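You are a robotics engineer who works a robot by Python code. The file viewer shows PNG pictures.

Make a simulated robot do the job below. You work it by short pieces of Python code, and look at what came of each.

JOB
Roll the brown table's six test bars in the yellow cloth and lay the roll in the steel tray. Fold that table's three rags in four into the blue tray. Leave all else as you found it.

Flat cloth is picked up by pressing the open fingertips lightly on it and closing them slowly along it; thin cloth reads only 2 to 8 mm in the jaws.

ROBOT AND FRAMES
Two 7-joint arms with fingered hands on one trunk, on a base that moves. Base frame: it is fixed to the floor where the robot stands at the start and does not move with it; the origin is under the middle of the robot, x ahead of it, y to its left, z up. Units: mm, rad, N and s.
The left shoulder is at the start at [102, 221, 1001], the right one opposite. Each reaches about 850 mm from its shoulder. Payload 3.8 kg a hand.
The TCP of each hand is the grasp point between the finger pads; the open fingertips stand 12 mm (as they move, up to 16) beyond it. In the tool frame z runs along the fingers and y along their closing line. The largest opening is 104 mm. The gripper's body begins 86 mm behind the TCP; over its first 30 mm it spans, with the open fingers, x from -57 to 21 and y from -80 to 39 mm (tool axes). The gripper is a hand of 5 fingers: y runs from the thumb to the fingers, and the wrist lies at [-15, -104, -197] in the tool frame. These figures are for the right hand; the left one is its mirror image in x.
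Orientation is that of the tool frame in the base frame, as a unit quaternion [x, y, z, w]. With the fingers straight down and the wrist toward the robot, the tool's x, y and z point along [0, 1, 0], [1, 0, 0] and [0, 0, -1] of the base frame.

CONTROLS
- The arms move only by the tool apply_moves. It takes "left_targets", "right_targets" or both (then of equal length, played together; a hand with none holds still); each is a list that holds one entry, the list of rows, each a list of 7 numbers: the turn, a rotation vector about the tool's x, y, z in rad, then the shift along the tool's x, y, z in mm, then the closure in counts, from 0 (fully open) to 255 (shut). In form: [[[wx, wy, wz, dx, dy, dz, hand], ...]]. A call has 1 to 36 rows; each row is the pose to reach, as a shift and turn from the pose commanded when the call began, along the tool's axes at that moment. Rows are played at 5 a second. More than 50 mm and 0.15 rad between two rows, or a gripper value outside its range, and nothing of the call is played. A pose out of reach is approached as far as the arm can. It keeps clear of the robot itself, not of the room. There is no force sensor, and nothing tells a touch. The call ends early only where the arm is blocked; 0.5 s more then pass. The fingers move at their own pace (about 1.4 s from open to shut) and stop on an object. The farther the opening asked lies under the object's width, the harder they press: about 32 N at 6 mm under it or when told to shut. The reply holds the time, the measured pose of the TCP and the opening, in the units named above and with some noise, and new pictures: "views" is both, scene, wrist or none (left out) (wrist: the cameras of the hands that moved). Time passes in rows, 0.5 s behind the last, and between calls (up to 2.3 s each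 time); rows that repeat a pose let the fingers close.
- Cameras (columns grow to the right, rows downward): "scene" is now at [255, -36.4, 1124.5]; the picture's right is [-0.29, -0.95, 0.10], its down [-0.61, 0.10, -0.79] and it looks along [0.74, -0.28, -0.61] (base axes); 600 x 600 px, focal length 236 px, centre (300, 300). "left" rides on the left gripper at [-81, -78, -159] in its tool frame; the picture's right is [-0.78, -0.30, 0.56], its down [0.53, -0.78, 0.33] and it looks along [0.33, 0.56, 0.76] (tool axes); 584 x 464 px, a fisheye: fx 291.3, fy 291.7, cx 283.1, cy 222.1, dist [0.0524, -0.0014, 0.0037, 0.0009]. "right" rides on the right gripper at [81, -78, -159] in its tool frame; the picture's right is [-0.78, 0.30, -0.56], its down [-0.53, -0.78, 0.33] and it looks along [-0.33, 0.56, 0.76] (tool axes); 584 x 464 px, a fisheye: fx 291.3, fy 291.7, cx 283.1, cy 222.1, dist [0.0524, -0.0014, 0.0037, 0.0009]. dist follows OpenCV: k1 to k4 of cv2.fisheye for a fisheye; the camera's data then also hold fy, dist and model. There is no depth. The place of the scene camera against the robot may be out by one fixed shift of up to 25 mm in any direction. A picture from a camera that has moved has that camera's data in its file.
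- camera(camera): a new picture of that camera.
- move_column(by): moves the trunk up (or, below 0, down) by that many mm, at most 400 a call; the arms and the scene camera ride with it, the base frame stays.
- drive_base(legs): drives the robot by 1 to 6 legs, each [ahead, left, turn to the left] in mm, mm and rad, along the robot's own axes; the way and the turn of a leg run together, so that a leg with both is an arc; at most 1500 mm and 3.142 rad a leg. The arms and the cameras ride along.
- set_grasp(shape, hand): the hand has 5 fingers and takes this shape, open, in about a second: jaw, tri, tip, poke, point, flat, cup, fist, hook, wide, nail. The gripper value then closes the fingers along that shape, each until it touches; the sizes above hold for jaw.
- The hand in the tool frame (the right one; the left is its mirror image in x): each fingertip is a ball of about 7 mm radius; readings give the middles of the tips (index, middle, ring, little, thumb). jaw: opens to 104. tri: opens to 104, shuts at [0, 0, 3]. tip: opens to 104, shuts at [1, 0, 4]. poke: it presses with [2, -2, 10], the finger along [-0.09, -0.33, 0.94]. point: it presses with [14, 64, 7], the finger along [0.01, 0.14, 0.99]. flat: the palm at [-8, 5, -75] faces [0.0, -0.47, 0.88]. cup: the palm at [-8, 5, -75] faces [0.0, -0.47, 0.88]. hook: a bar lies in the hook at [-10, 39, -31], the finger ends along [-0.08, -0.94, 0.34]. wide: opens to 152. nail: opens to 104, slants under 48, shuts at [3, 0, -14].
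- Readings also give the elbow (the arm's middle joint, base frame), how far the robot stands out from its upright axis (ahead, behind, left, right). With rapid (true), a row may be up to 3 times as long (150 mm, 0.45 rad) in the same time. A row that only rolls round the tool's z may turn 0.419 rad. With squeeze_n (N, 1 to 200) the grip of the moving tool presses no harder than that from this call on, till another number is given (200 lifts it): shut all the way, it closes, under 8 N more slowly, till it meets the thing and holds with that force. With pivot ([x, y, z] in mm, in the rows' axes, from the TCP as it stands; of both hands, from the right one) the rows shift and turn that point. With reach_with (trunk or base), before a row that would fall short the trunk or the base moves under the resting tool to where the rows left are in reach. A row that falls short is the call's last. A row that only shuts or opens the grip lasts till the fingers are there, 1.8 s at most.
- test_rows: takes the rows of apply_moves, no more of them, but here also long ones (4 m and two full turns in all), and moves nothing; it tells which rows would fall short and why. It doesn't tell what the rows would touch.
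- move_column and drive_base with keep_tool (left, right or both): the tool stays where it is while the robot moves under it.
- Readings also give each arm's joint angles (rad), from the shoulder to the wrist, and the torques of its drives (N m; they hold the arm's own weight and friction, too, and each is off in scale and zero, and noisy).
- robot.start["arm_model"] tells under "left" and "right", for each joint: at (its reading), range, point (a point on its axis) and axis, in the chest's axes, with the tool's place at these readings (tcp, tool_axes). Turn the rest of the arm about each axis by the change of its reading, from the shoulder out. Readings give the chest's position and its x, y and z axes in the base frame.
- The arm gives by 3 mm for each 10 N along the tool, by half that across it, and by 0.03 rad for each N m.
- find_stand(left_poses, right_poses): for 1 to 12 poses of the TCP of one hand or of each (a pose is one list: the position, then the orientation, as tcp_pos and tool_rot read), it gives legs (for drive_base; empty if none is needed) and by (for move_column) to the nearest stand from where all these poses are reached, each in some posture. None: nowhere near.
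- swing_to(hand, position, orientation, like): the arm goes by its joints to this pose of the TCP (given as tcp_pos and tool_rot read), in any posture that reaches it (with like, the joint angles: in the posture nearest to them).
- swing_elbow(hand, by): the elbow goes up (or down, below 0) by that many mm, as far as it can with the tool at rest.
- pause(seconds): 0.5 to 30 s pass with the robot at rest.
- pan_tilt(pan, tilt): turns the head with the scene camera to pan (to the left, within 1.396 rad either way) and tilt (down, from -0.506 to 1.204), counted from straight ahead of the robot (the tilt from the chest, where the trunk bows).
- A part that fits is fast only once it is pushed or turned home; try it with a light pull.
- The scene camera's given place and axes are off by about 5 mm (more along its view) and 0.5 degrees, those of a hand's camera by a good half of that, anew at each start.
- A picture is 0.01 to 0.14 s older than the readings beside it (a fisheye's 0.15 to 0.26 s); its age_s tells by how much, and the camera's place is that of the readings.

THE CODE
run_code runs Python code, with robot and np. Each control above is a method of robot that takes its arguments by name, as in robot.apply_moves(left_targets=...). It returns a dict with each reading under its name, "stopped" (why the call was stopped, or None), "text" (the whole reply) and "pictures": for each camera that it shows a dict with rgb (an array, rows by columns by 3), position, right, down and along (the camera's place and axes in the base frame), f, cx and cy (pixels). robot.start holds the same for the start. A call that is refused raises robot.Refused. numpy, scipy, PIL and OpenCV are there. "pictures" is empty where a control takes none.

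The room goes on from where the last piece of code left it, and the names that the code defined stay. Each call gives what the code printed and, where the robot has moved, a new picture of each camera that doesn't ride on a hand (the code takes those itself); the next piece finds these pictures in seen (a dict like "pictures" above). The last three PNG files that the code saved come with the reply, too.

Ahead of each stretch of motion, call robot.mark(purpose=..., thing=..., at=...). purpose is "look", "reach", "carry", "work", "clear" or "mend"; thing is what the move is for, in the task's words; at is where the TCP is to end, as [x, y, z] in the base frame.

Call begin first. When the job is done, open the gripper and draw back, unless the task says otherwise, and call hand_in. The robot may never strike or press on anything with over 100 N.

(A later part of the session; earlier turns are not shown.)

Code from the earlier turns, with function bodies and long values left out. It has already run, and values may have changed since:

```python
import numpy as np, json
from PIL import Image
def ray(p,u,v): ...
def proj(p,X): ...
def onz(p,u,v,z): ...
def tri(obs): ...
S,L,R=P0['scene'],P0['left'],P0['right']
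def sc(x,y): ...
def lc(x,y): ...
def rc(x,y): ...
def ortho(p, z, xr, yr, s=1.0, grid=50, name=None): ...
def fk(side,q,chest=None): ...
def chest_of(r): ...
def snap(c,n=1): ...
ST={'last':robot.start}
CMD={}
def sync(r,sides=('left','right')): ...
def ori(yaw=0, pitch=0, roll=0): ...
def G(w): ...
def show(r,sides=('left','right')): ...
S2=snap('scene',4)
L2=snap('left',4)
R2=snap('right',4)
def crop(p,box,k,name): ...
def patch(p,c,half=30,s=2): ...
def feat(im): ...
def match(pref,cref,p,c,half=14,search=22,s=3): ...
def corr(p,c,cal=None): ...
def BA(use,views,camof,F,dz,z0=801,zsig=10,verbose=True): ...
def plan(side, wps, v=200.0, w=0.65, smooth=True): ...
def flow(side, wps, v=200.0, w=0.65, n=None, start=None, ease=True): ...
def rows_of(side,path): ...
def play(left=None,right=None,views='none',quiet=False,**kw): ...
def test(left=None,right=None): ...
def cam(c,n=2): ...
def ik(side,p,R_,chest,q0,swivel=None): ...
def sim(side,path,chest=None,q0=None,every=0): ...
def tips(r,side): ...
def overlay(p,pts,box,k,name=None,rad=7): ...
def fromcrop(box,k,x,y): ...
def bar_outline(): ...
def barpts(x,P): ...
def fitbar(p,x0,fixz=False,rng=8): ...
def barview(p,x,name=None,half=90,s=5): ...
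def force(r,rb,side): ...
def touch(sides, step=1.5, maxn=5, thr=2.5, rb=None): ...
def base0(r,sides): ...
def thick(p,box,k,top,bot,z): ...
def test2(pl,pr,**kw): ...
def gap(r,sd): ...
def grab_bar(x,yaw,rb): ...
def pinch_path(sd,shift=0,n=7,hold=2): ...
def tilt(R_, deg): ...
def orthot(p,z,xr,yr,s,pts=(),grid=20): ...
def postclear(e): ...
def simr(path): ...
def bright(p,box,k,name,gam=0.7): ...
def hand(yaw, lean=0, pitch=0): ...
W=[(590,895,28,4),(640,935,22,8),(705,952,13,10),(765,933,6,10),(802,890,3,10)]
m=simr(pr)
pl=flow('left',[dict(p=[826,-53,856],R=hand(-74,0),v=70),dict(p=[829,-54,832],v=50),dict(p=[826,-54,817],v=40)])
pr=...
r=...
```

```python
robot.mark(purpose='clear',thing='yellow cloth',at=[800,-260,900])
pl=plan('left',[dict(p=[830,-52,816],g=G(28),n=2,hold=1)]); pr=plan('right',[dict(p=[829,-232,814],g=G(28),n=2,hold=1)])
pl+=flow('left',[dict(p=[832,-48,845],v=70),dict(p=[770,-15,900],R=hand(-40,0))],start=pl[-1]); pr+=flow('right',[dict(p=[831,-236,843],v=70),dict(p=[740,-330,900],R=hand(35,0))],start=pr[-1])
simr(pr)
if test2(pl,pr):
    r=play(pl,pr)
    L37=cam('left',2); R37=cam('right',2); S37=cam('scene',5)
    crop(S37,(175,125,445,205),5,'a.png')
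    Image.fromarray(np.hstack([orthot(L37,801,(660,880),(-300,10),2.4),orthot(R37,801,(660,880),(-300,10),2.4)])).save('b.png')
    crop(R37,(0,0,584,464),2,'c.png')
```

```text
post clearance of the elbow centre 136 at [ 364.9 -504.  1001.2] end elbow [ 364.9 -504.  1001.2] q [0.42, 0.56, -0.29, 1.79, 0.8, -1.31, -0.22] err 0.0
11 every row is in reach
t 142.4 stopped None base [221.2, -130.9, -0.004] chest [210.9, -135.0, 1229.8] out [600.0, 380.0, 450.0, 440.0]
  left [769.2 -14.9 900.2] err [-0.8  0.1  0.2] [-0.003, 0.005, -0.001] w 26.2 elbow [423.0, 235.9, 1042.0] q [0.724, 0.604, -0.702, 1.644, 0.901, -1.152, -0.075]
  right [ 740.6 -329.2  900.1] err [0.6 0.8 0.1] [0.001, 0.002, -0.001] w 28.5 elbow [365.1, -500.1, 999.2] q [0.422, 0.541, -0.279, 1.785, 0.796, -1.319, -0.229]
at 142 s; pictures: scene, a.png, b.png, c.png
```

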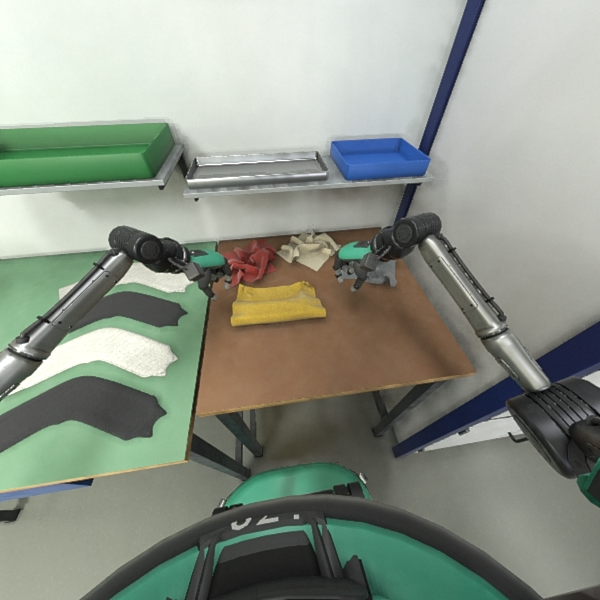

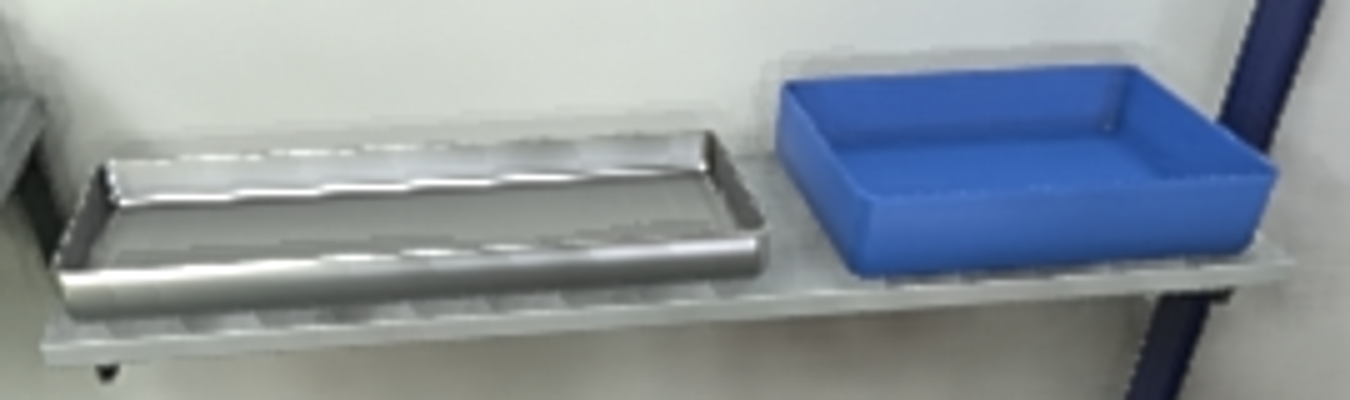

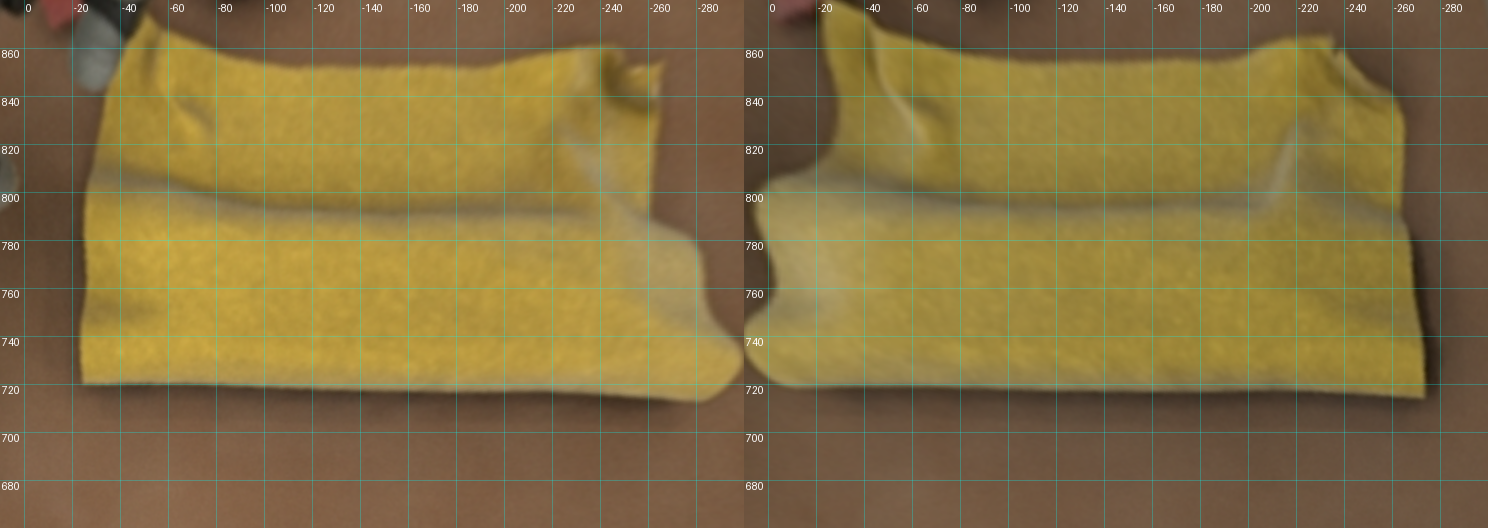

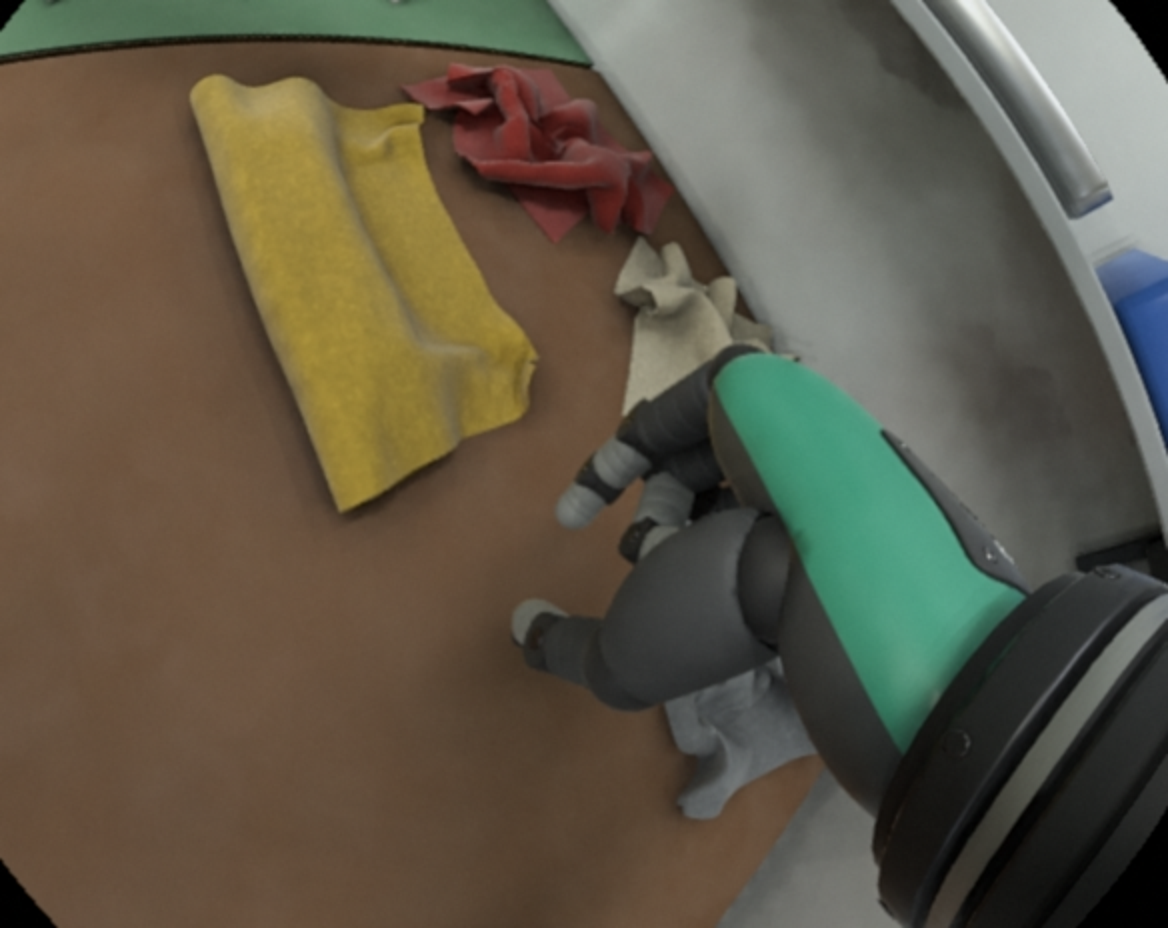

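```python
Sc,S2c,L2c,R2c=corr(S,'scene'),corr(S2,'scene'),corr(L2,'left'),corr(R2,'right')
def o1(x,y): return (S37,*fromcrop((175,125),5,x,y))
def o2(x,y): return (Sc,*fromcrop((150,80),4,x,y))
def o3(x,y): return (S2c,*fromcrop((190,240),5,x,y))
def o4(x,y): return (L2c,*fromcrop((0,0),2,x,y))
def o5(x,y): return (R2c,*fromcrop((0,0),2,x,y))
T={'sFL':[o1(108,160),o3(113,180),o4(491,110)],'sFR':[o1(712,130),o3(527,154),o2(627,195)],'sNR':[o1(768,228),o2(698,210),o3(580,205)],'sNL':[o1(55,268),o2(124,156),o3(100,245),o4(521,166)],
'bFL':[o1(781,83),o2(678,177),o3(568,125)],'bFR':[o1(1136,65),o3(785,110),o5(791,113)],'bNR':[o1(1280,172),o2(1045,217),o3(884,157),o5(790,162)],'bNL':[o1(862,196),o2(774,187),o3(634,176),o5(622,50)],
'bbNL':[o1(858,277),o2(768,256)],'bbNR':[o1(1245,252),o2(1026,278)],'shL':[o1(42,342),o2(102,212),o3(87,285)],'shR':[o1(1293,261),o2(1055,288),o3(907,209)]}
for k,o in T.items(): print(k,*tri(o))
for z in(1070,1075): print([onz(*o1(*u),z) for u in((120,207),(703,172),(68,316),(760,274),(845,145),(1112,128))])
```

```text
sFL [1095.    23.  1093.1] [1.3, 1.3, 1.4]
sFR [1098.1 -314.2 1091.2] [1.3, 2.5, 2.4]
sNR [ 953.1 -315.  1091.4] [1.6, 0.9, 2.2]
sNL [ 954.8   26.8 1091. ] [2.6, 0.9, 2.0, 2.2]
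bFL [1125.1 -361.2 1105.8] [1.0, 0.1, 0.9]
bFR [1122.4 -577.3 1105.7] [2.2, 1.0, 2.7]
bNR [ 945.3 -573.3 1108.9] [1.5, 1.5, 1.5, 1.5]
bNL [ 930.2 -355.5 1104.1] [9.0, 3.9, 12.2, 24.9]
bbNL [ 940.7 -361.6 1071.3] [1.3, 1.3]
bbNR [ 942.8 -571.1 1071. ] [0.3, 0.3]
shL [ 943.6   41.  1065.2] [0.8, 0.8, 1.5]
shR [ 939.  -597.  1066.4] [0.6, 0.6, 0.3]
[array([1095.6,   23.1, 1070. ]), array([1100.2, -311. , 1070. ]), array([ 958.3,   30.2, 1070. ]), array([ 956.1, -313.2, 1070. ]), array([1131.8, -406.1, 1070. ]), array([1136.7, -581.5, 1070. ])]
[array([1081. ,   19.7, 1075. ]), array([1085.4, -307.9, 1075. ]), array([ 946.4,   26.6, 1075. ]), array([ 944.2, -310. , 1075. ]), array([1116.5, -401.2, 1075. ]), array([1121.2, -573.1, 1075. ])]
at 142 s; pictures: none, as the robot has not moved
```

```python
robot.mark(purpose='reach',thing='roll',at=[741,-146,870])
r=robot.set_grasp(shape='jaw',hand='right'); CMD['right'][2]=0
r=robot.drive_base(legs=[[15,0,0.42]]); ST['last']=r; sync(r); show(r)
r=robot.pan_tilt(pan=-0.5,tilt=0.68); ST['last']=r; sync(r)
pr=flow('right',[dict(p=[741,-146,872],R=ori(0,3),g=G(80))])
simr(pr); r=play(right=pr); print(r['right_fingertips']); rb=base0(r,['right'])
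R38=cam('right',3); S38=cam('scene',3); L38=cam('left',3)
Image.fromarray(np.hstack([orthot(R38,801,(660,880),(-300,10),2.4,tips(r,'right')),orthot(R38,836,(660,880),(-300,10),2.4,tips(r,'right'))])).save('a.png')
crop(L38,(0,0,584,464),2,'b.png');crop(R38,(0,0,584,464),2,'c.png')
```

```text
t 145.0 stopped None base [231.4, -130.7, 0.413] chest [227.0, -136.6, 1229.4] out [600.0, 360.0, 450.0, 440.0]
  left [690.  198.  900.1] err [0. 0. 0.] [0.0, 0.0, 0.0] w 26.2 elbow [272.0, 287.9, 1042.0] q [0.726, 0.6, -0.702, 1.642, 0.902, -1.152, -0.075]
  right [ 790.1 -101.3  899.8] err [0. 0. 0.] [0.0, 0.0, 0.0] w 99.0 elbow [514.9, -408.0, 999.0] q [0.422, 0.541, -0.279, 1.785, 0.796, -1.321, -0.229]
post clearance of the elbow centre 204 at [ 475.9 -417.6  978.7] end elbow [ 420.6 -391.7  950.2] q [0.09, 0.35, -0.29, 2.11, -0.14, -1.52, 0.77] err 0.0
t 148.8 stopped None base [231.4, -130.7, 0.411] chest [226.5, -136.3, 1229.4] out [600.0, 360.0, 450.0, 380.0]
  right [ 741.1 -145.5  872.1] err [0.1 0.5 0.1] [0.001, -0.003, -0.0] w 79.2 elbow [418.9, -390.0, 950.1] q [0.091, 0.337, -0.29, 2.11, -0.148, -1.522, 0.764]
[[6.5, 47.2, 3.9], [-10.9, 46.5, 3.8], [-27.7, 48.0, -0.1], [-43.4, 49.6, -15.3], [0.3, -47.9, 3.3]]
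at 149 s; pictures: scene, a.png, b.png, c.png
```

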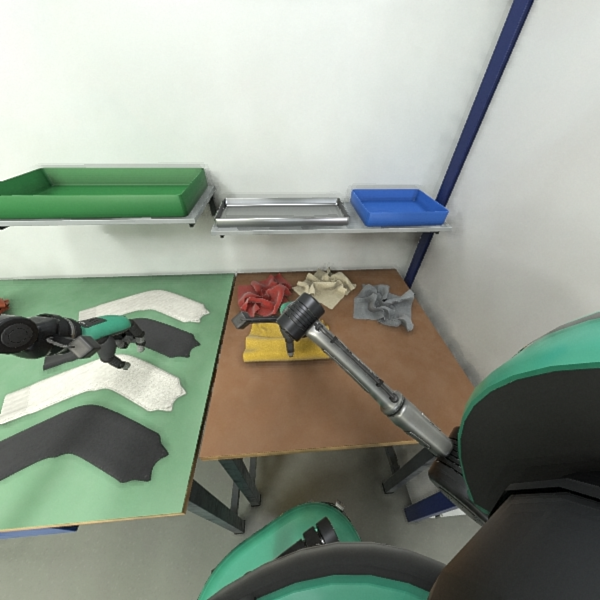

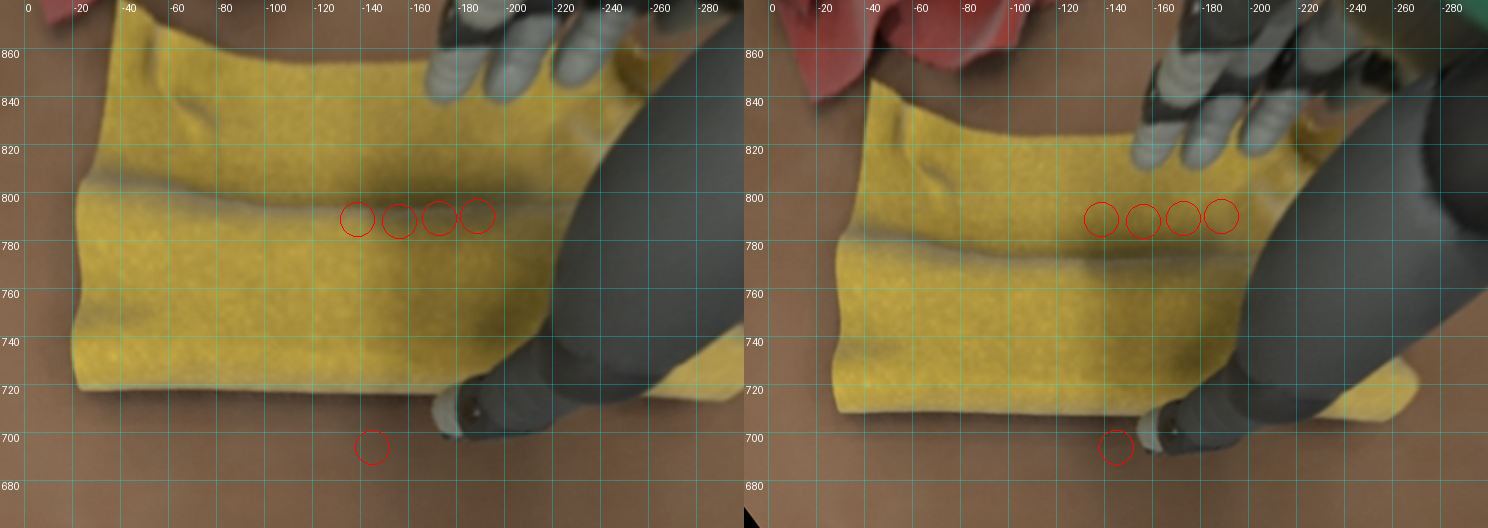

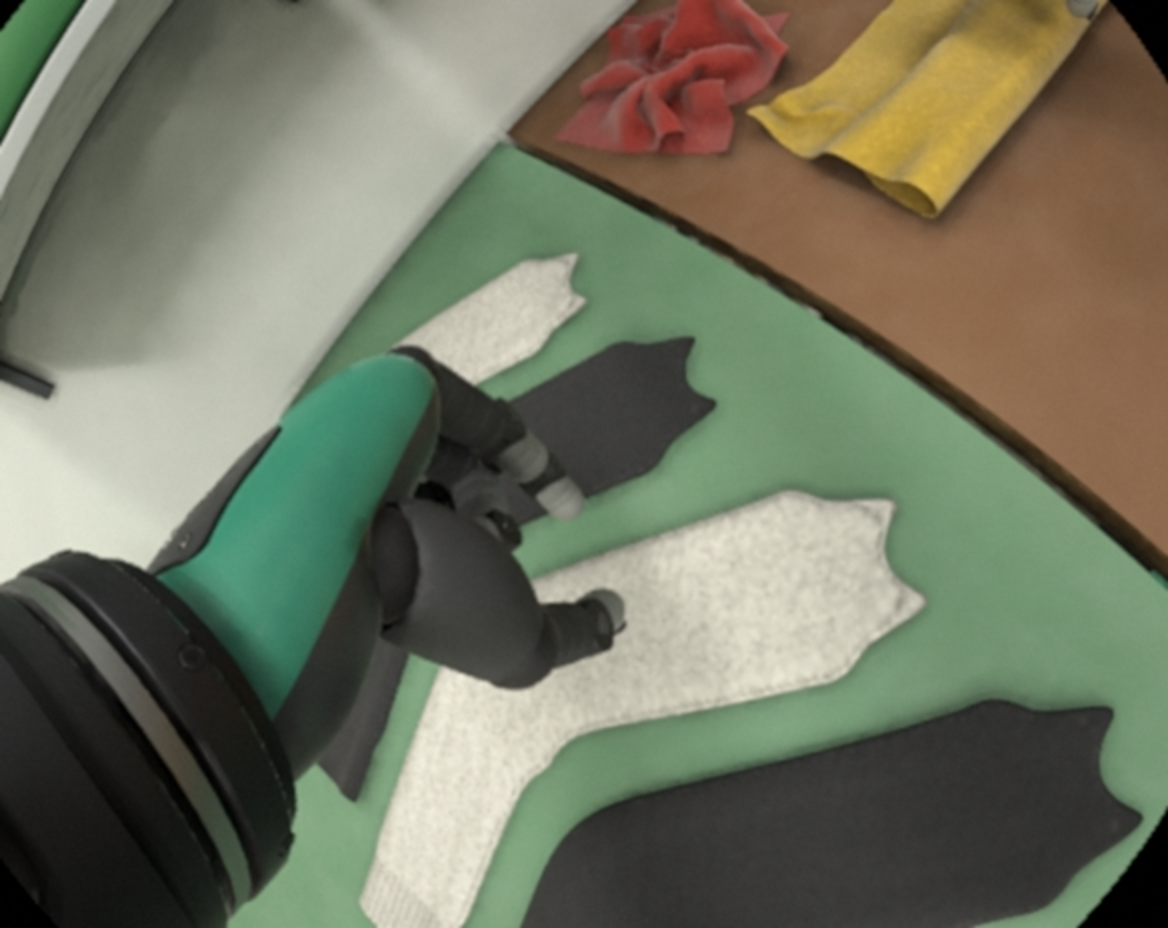

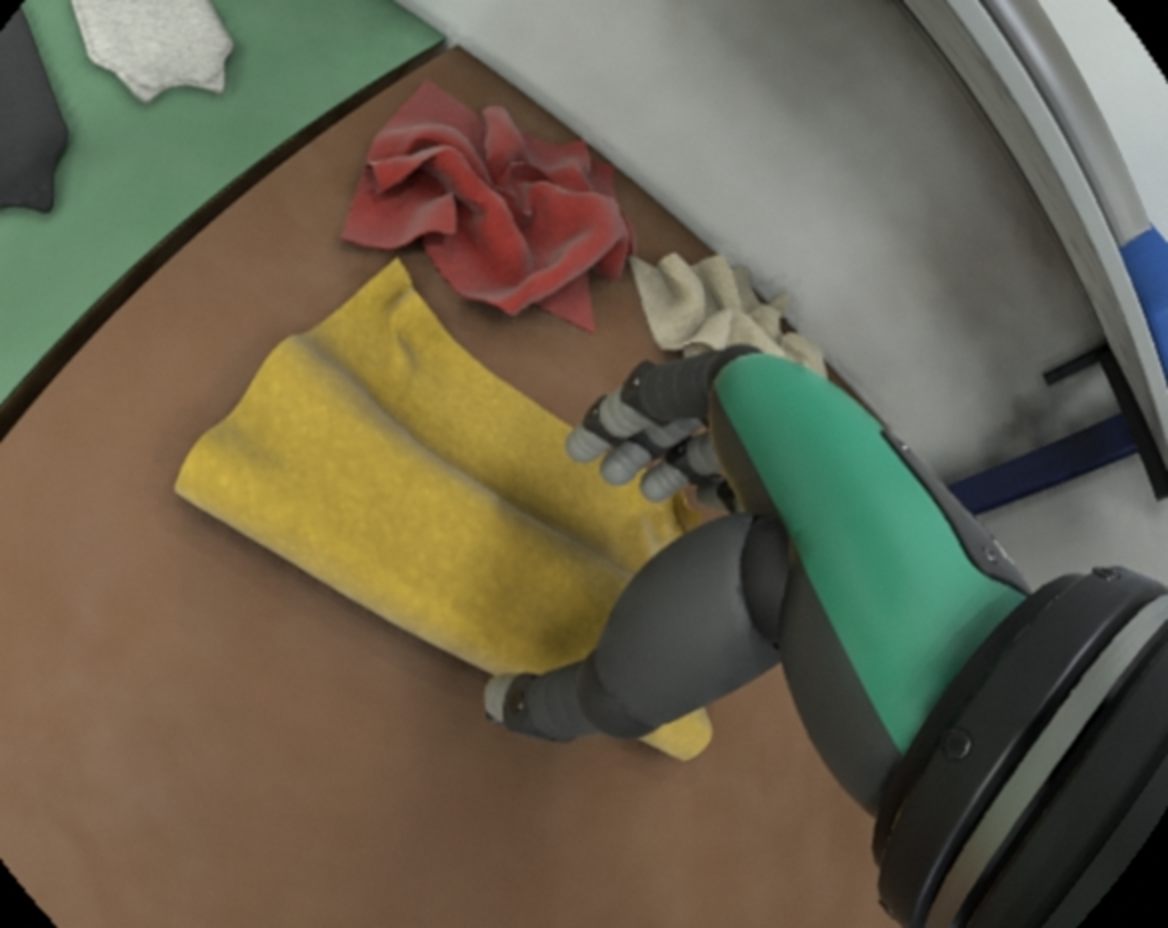

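```python
robot.mark(purpose='reach',thing='roll',at=[741,-146,812])
r=play(right=plan('right',[dict(p=[741,-146,835],R=ori(-0.5,2),v=100),dict(p=[741,-146,812],v=50)])); print(force(r,rb,'right'))
r=play(right=plan('right',[dict(g=G(62),n=2),dict(g=255,n=1,hold=3)]),squeeze_n=18); print(force(r,rb,'right'),r['right_fingertips'],r['right_joint torques'])
R39=cam('right',1); L39=cam('left',2); crop(R39,(20,100,420,420),3,'a.png'); crop(L39,(340,0,584,140),5,'b.png')
```

```text
t 150.2 stopped None base [231.4, -130.7, 0.411] chest [226.6, -136.3, 1229.4] out [600.0, 360.0, 450.0, 380.0]
  right [ 740.9 -144.9  812.3] err [-0.1  1.1  0.3] [-0.002, -0.003, -0.003] w 79.6 elbow [404.1, -392.0, 947.0] q [0.037, 0.323, -0.309, 1.979, -0.188, -1.367, 0.817]
(-0.09849164156951308, 0.586272156357972)
t 152.6 stopped None base [231.4, -130.7, 0.411] chest [226.6, -136.3, 1229.4] out [600.0, 360.0, 450.0, 380.0]
  right [ 741.  -145.1  812.7] err [0.  0.9 0.7] [-0.002, -0.003, -0.006] w 27.4 elbow [404.1, -392.0, 947.0] q [0.037, 0.325, -0.309, 1.981, -0.188, -1.365, 0.817]
(3.0106737972800013, 0.5839106116417512) [[5.7, 23.2, 4.8], [-10.7, 21.9, 5.0], [-28.3, 19.9, 1.5], [-43.0, 19.4, -12.2], [-0.9, -27.2, 4.3]] [7.27, 1.25, 2.91, 6.85, -0.28, 0.16, 0.06]
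at 153 s; pictures: scene, a.png, b.png
```

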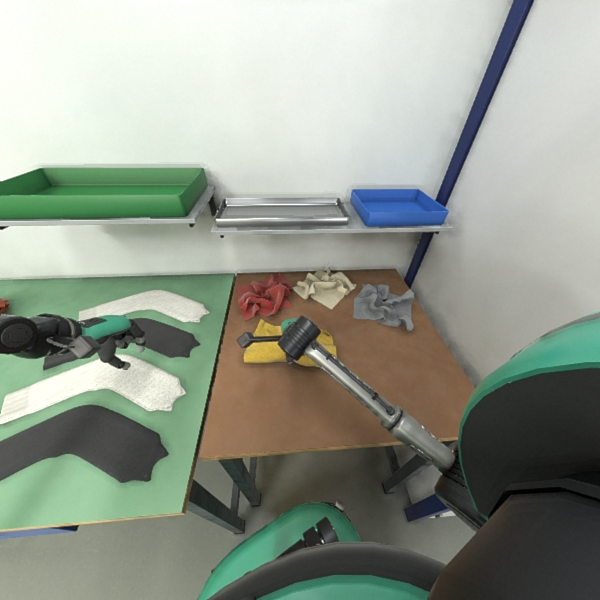

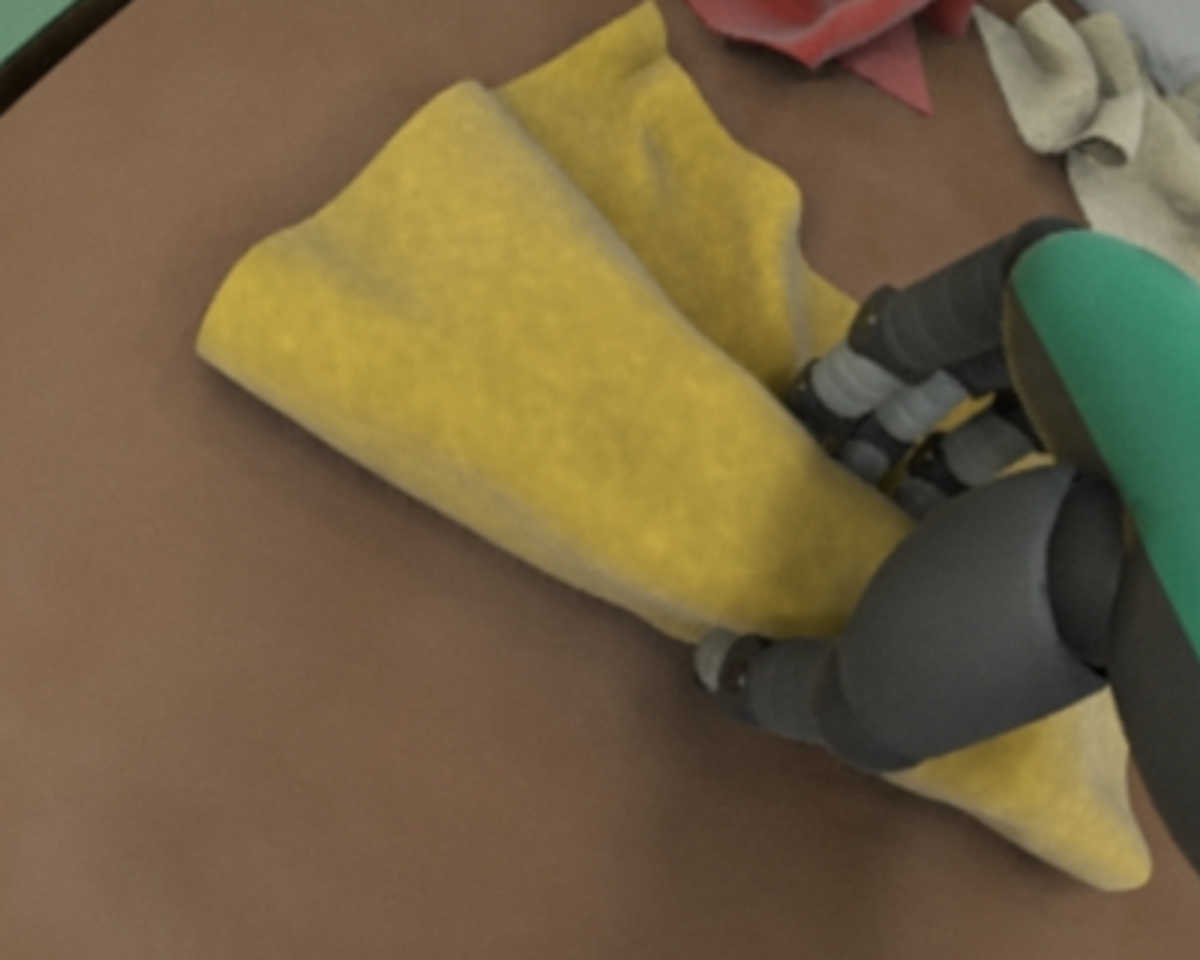

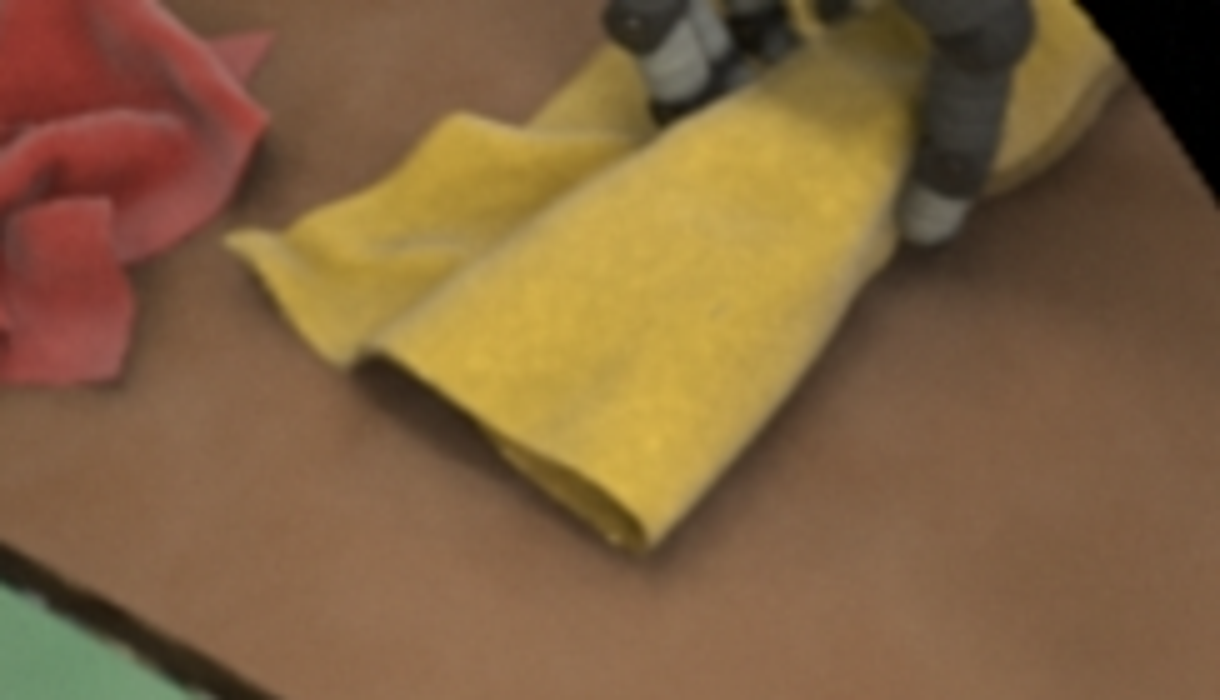

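```python
robot.mark(purpose='carry',thing='roll',at=[1025,-146,1085])
r=play(right=plan('right',[dict(p=[741,-146,822],v=25),dict(p=[741,-146,850],v=50)])); print(force(r,rb,'right'),r['right_fingertips'],r['right_joint torques'])
R40=cam('right',1); L40=cam('left',2); crop(R40,(20,100,420,420),3,'a.png'); crop(L40,(340,0,584,140),5,'b.png')
```

```text
t 155.2 stopped None base [231.4, -130.7, 0.411] chest [226.9, -136.3, 1229.4] out [600.0, 360.0, 450.0, 370.0]
  right [ 741.1 -145.9  850.3] err [0.1 0.1 0.3] [-0.0, -0.001, -0.003] w 19.4 elbow [413.0, -389.0, 947.9] q [0.07, 0.323, -0.288, 2.063, -0.159, -1.475, 0.773]
(-4.424804320893742, 0.5863403666587974) [[5.9, 18.6, 4.7], [-12.3, 15.3, 6.4], [-26.8, 12.0, 0.1], [-43.4, 9.6, -13.2], [2.7, -29.3, 2.8]] [10.14, 1.35, 3.71, 8.18, -0.9, 0.95, 0.18]
at 156 s; pictures: scene, a.png, b.png
```

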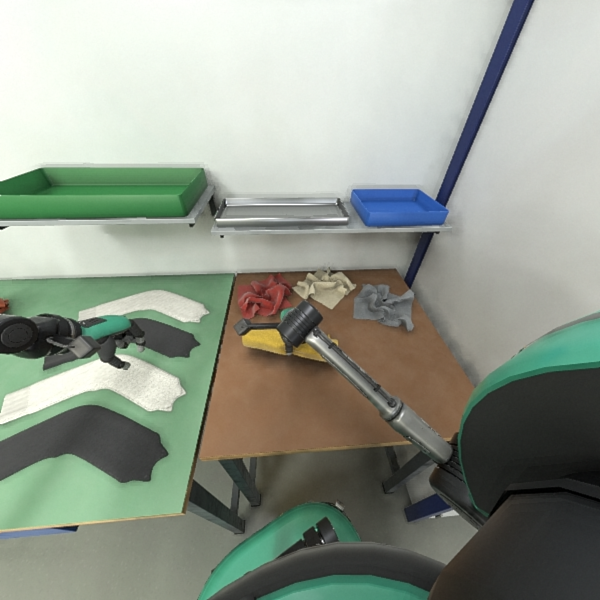

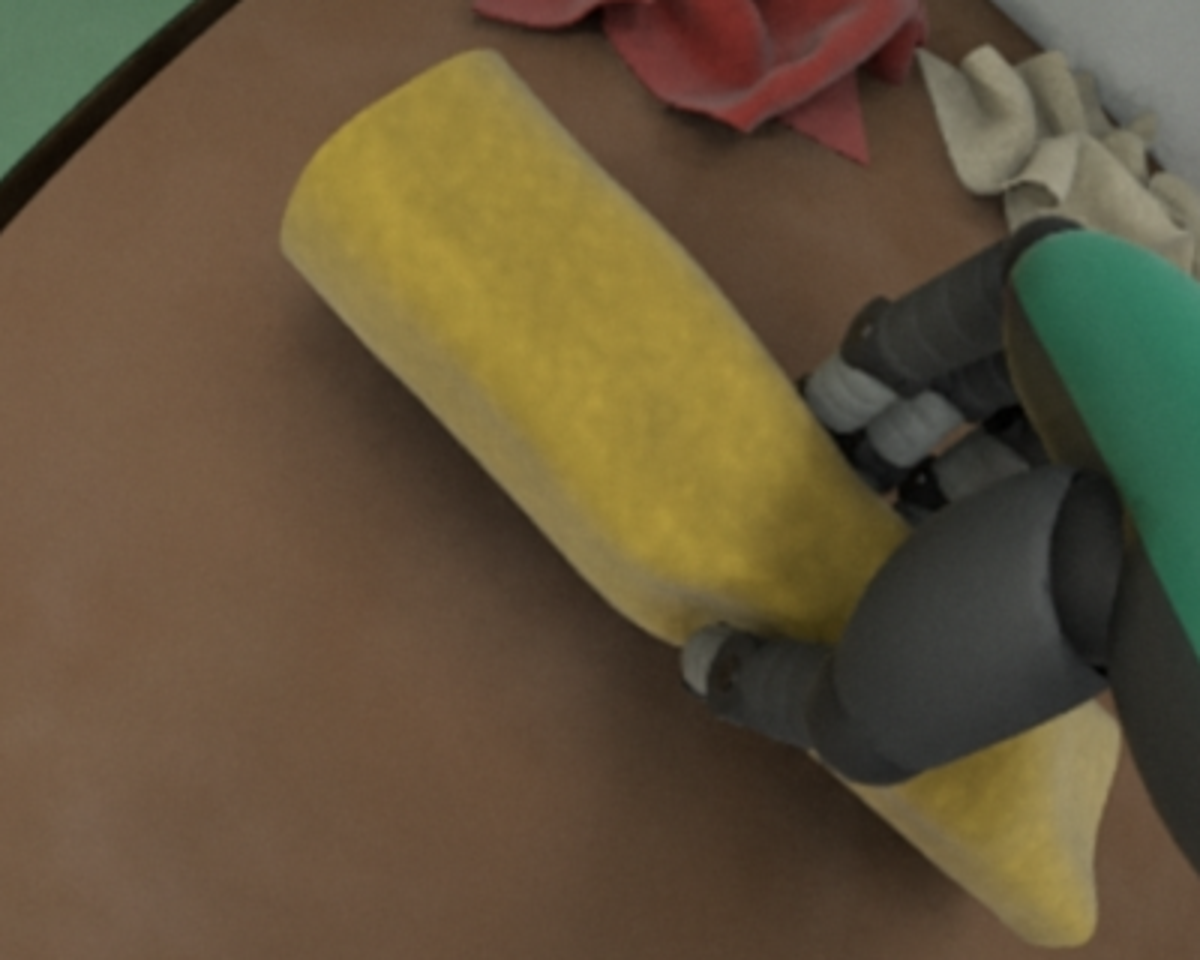

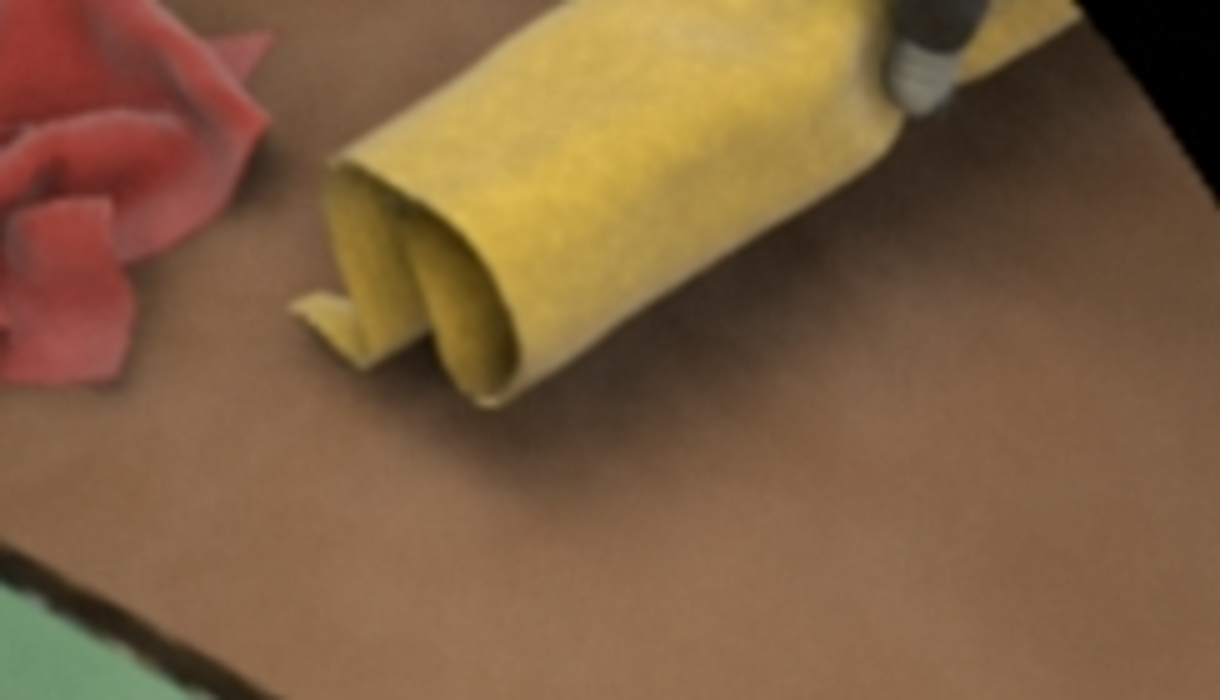

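```python
R40=cam('right',3); L40=cam('left',3); S40=cam('scene',5)
crop(S40,(225,290,355,380),9,'c.png'); crop(R40,(20,100,420,420),3,'a.png'); crop(L40,(340,0,584,140),5,'b.png')
print(tri([(R40,*fromcrop((20,100),3,490,52)),(L40,*fromcrop((340,0),5,335,160))]))
print(tri([(R40,*fromcrop((20,100),3,282,240)),(L40,*fromcrop((340,0),5,518,370))]))
for z in(840,860): print([onz(R40,*fromcrop((20,100),3,*u),z) for u in((490,52),(282,240),(1090,940),(1118,730))])
print([onz(L40,*fromcrop((340,0),5,*u),801) for u in((365,368),(293,310),(490,406))])
```

```text
(array([789.2, -37.9, 872.1]), [0.6, 0.6])
(array([742.9, -24.5, 843. ]), [0.3, 0.3])
[array([820.8, -31.6, 840. ]), array([744.8, -23.7, 840. ]), array([ 681.6, -289.1,  840. ]), array([ 746.8, -287.5,  840. ])]
[array([801.6, -35.5, 860. ]), array([734.7, -28.5, 860. ]), array([ 679.1, -262.1,  860. ]), array([ 736.4, -260.7,  860. ])]
[array([806.5, -41.1, 801. ]), array([837. , -50.5, 801. ]), array([771.6, -44. , 801. ])]
at 161 s; pictures: c.png, a.png, b.png
```

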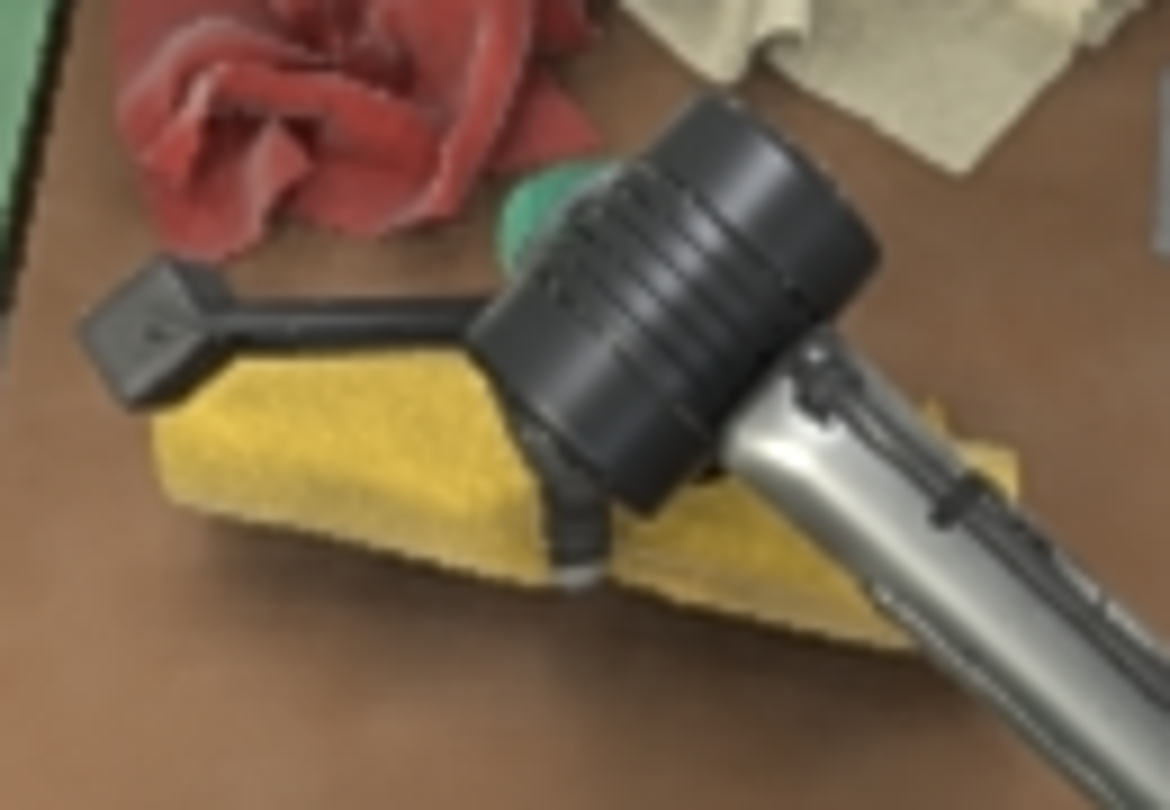

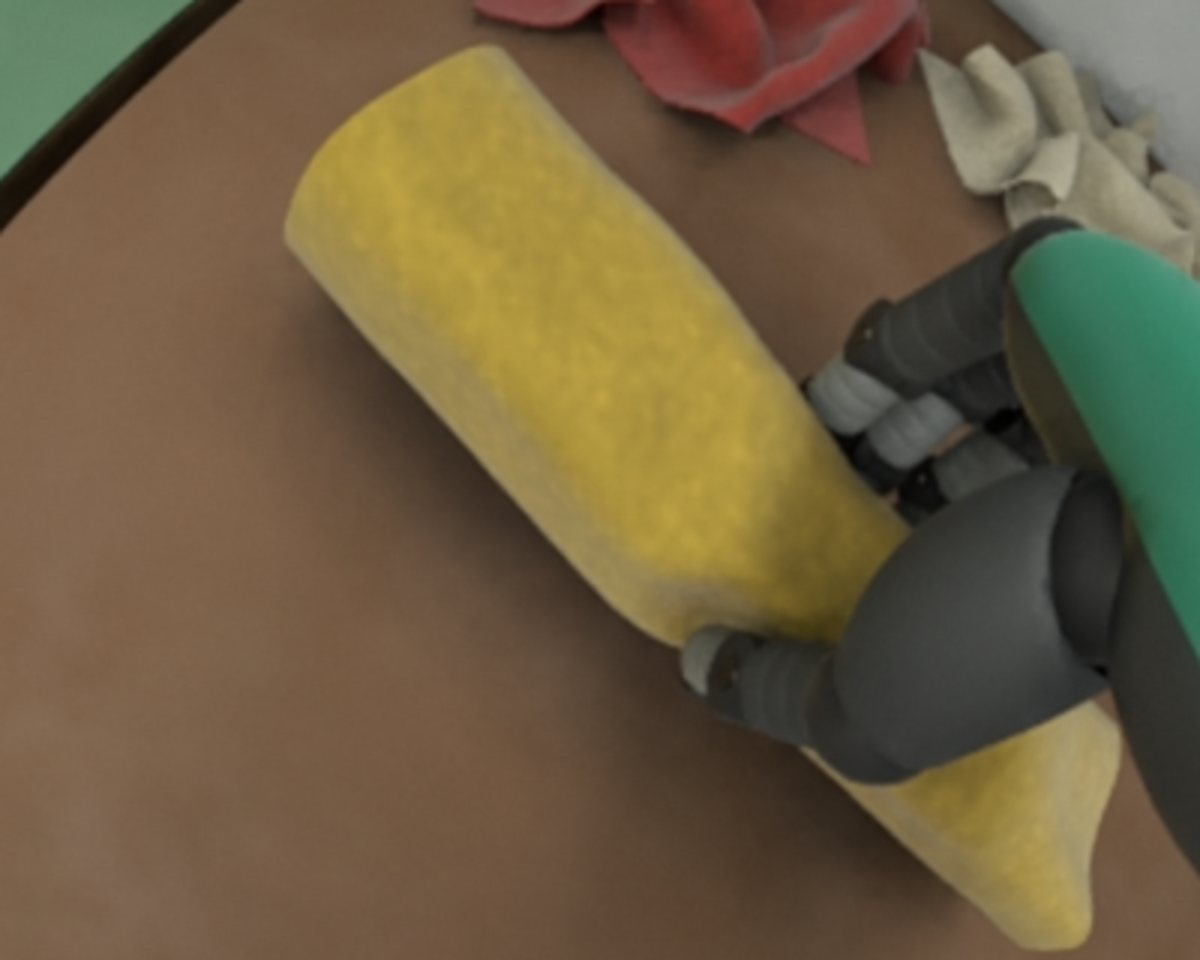

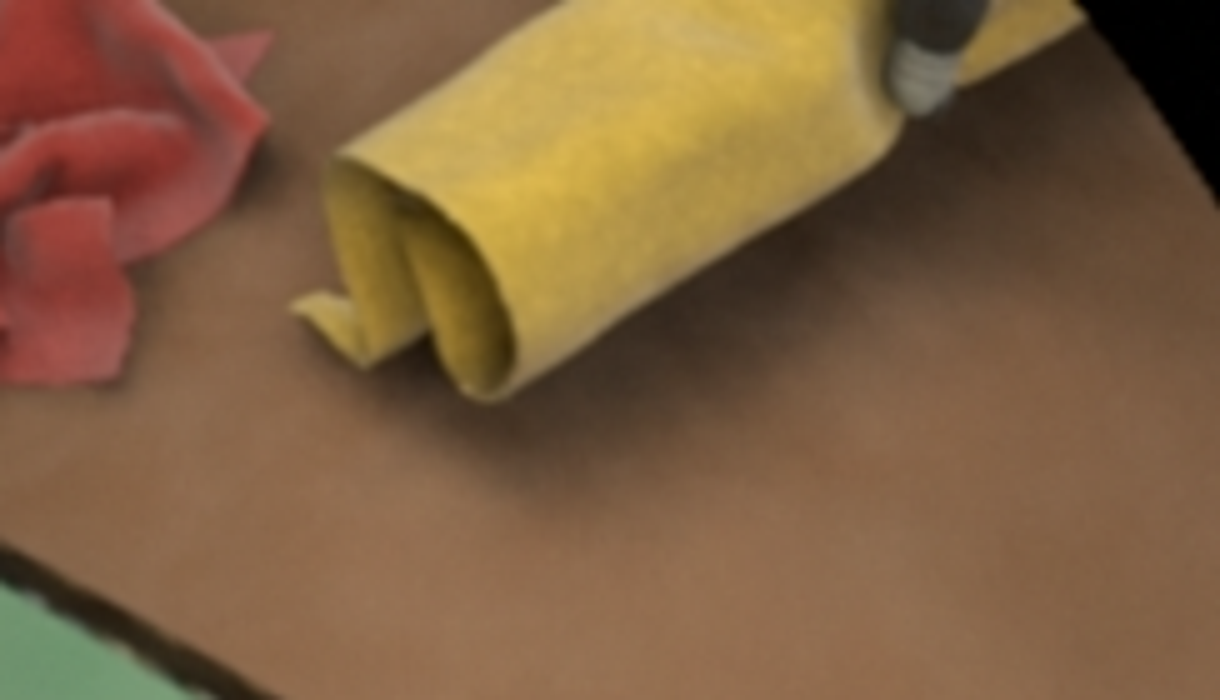

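```python
pr=flow('right',[dict(p=[748,-146,950],R=ori(8,2),v=130),dict(p=[785,-144,1085],R=ori(13,3),v=160),dict(p=[870,-142,1128],R=ori(13,4),v=130),dict(p=[985,-142,1126],R=ori(13,4),v=80)])
t=test(right=pr); simr(pr)
if 'fall short' not in t[0]['text']:
    r=play(right=pr); print(r['right_fingertips'],r['right_joint torques']); rb=base0(r,['right'])
    R41=cam('right',1); S41=cam('scene',2); L41=cam('left',1)
    crop(S41,(195,130,395,270),6,'c.png'); crop(R41,(0,0,584,464),2,'a.png'); crop(L41,(0,0,584,464),2,'b.png')
```

```text
right every row is in reach
right fingertips at the last pose, as now bent (base frame): [[1001.0, -132.0, 1123.0], [1002.0, -149.0, 1122.0], [1002.0, -165.0, 1127.0], [1002.0, -181.0, 1139.0], [956.0, -145.0, 1121.0]]
post clearance of the elbow centre 233 at [ 420.9 -389.2  949.5] end elbow [ 626.9 -295.9 1128.7] q [1.17, 0.32, -0.18, 1.19, 0.24, -1.56, 0.19] err 0.0
t 169.0 stopped None base [231.4, -130.7, 0.411] chest [227.3, -136.3, 1229.3] out [730.0, 360.0, 450.0, 380.0]
  right [ 985.1 -141.1 1126.7] err [0.1 0.9 0.7] [-0.001, -0.002, -0.003] w 18.8 elbow [627.0, -295.8, 1129.1] q [1.175, 0.314, -0.185, 1.192, 0.237, -1.559, 0.187]
[[5.2, 17.8, 5.3], [-12.3, 15.3, 6.4], [-26.8, 12.0, 0.1], [-42.3, 8.8, -12.0], [3.1, -28.8, 4.6]] [21.65, 1.26, 3.35, 7.39, -0.25, 1.22, 0.2]
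at 170 s; pictures: scene, c.png, a.png, b.png
```

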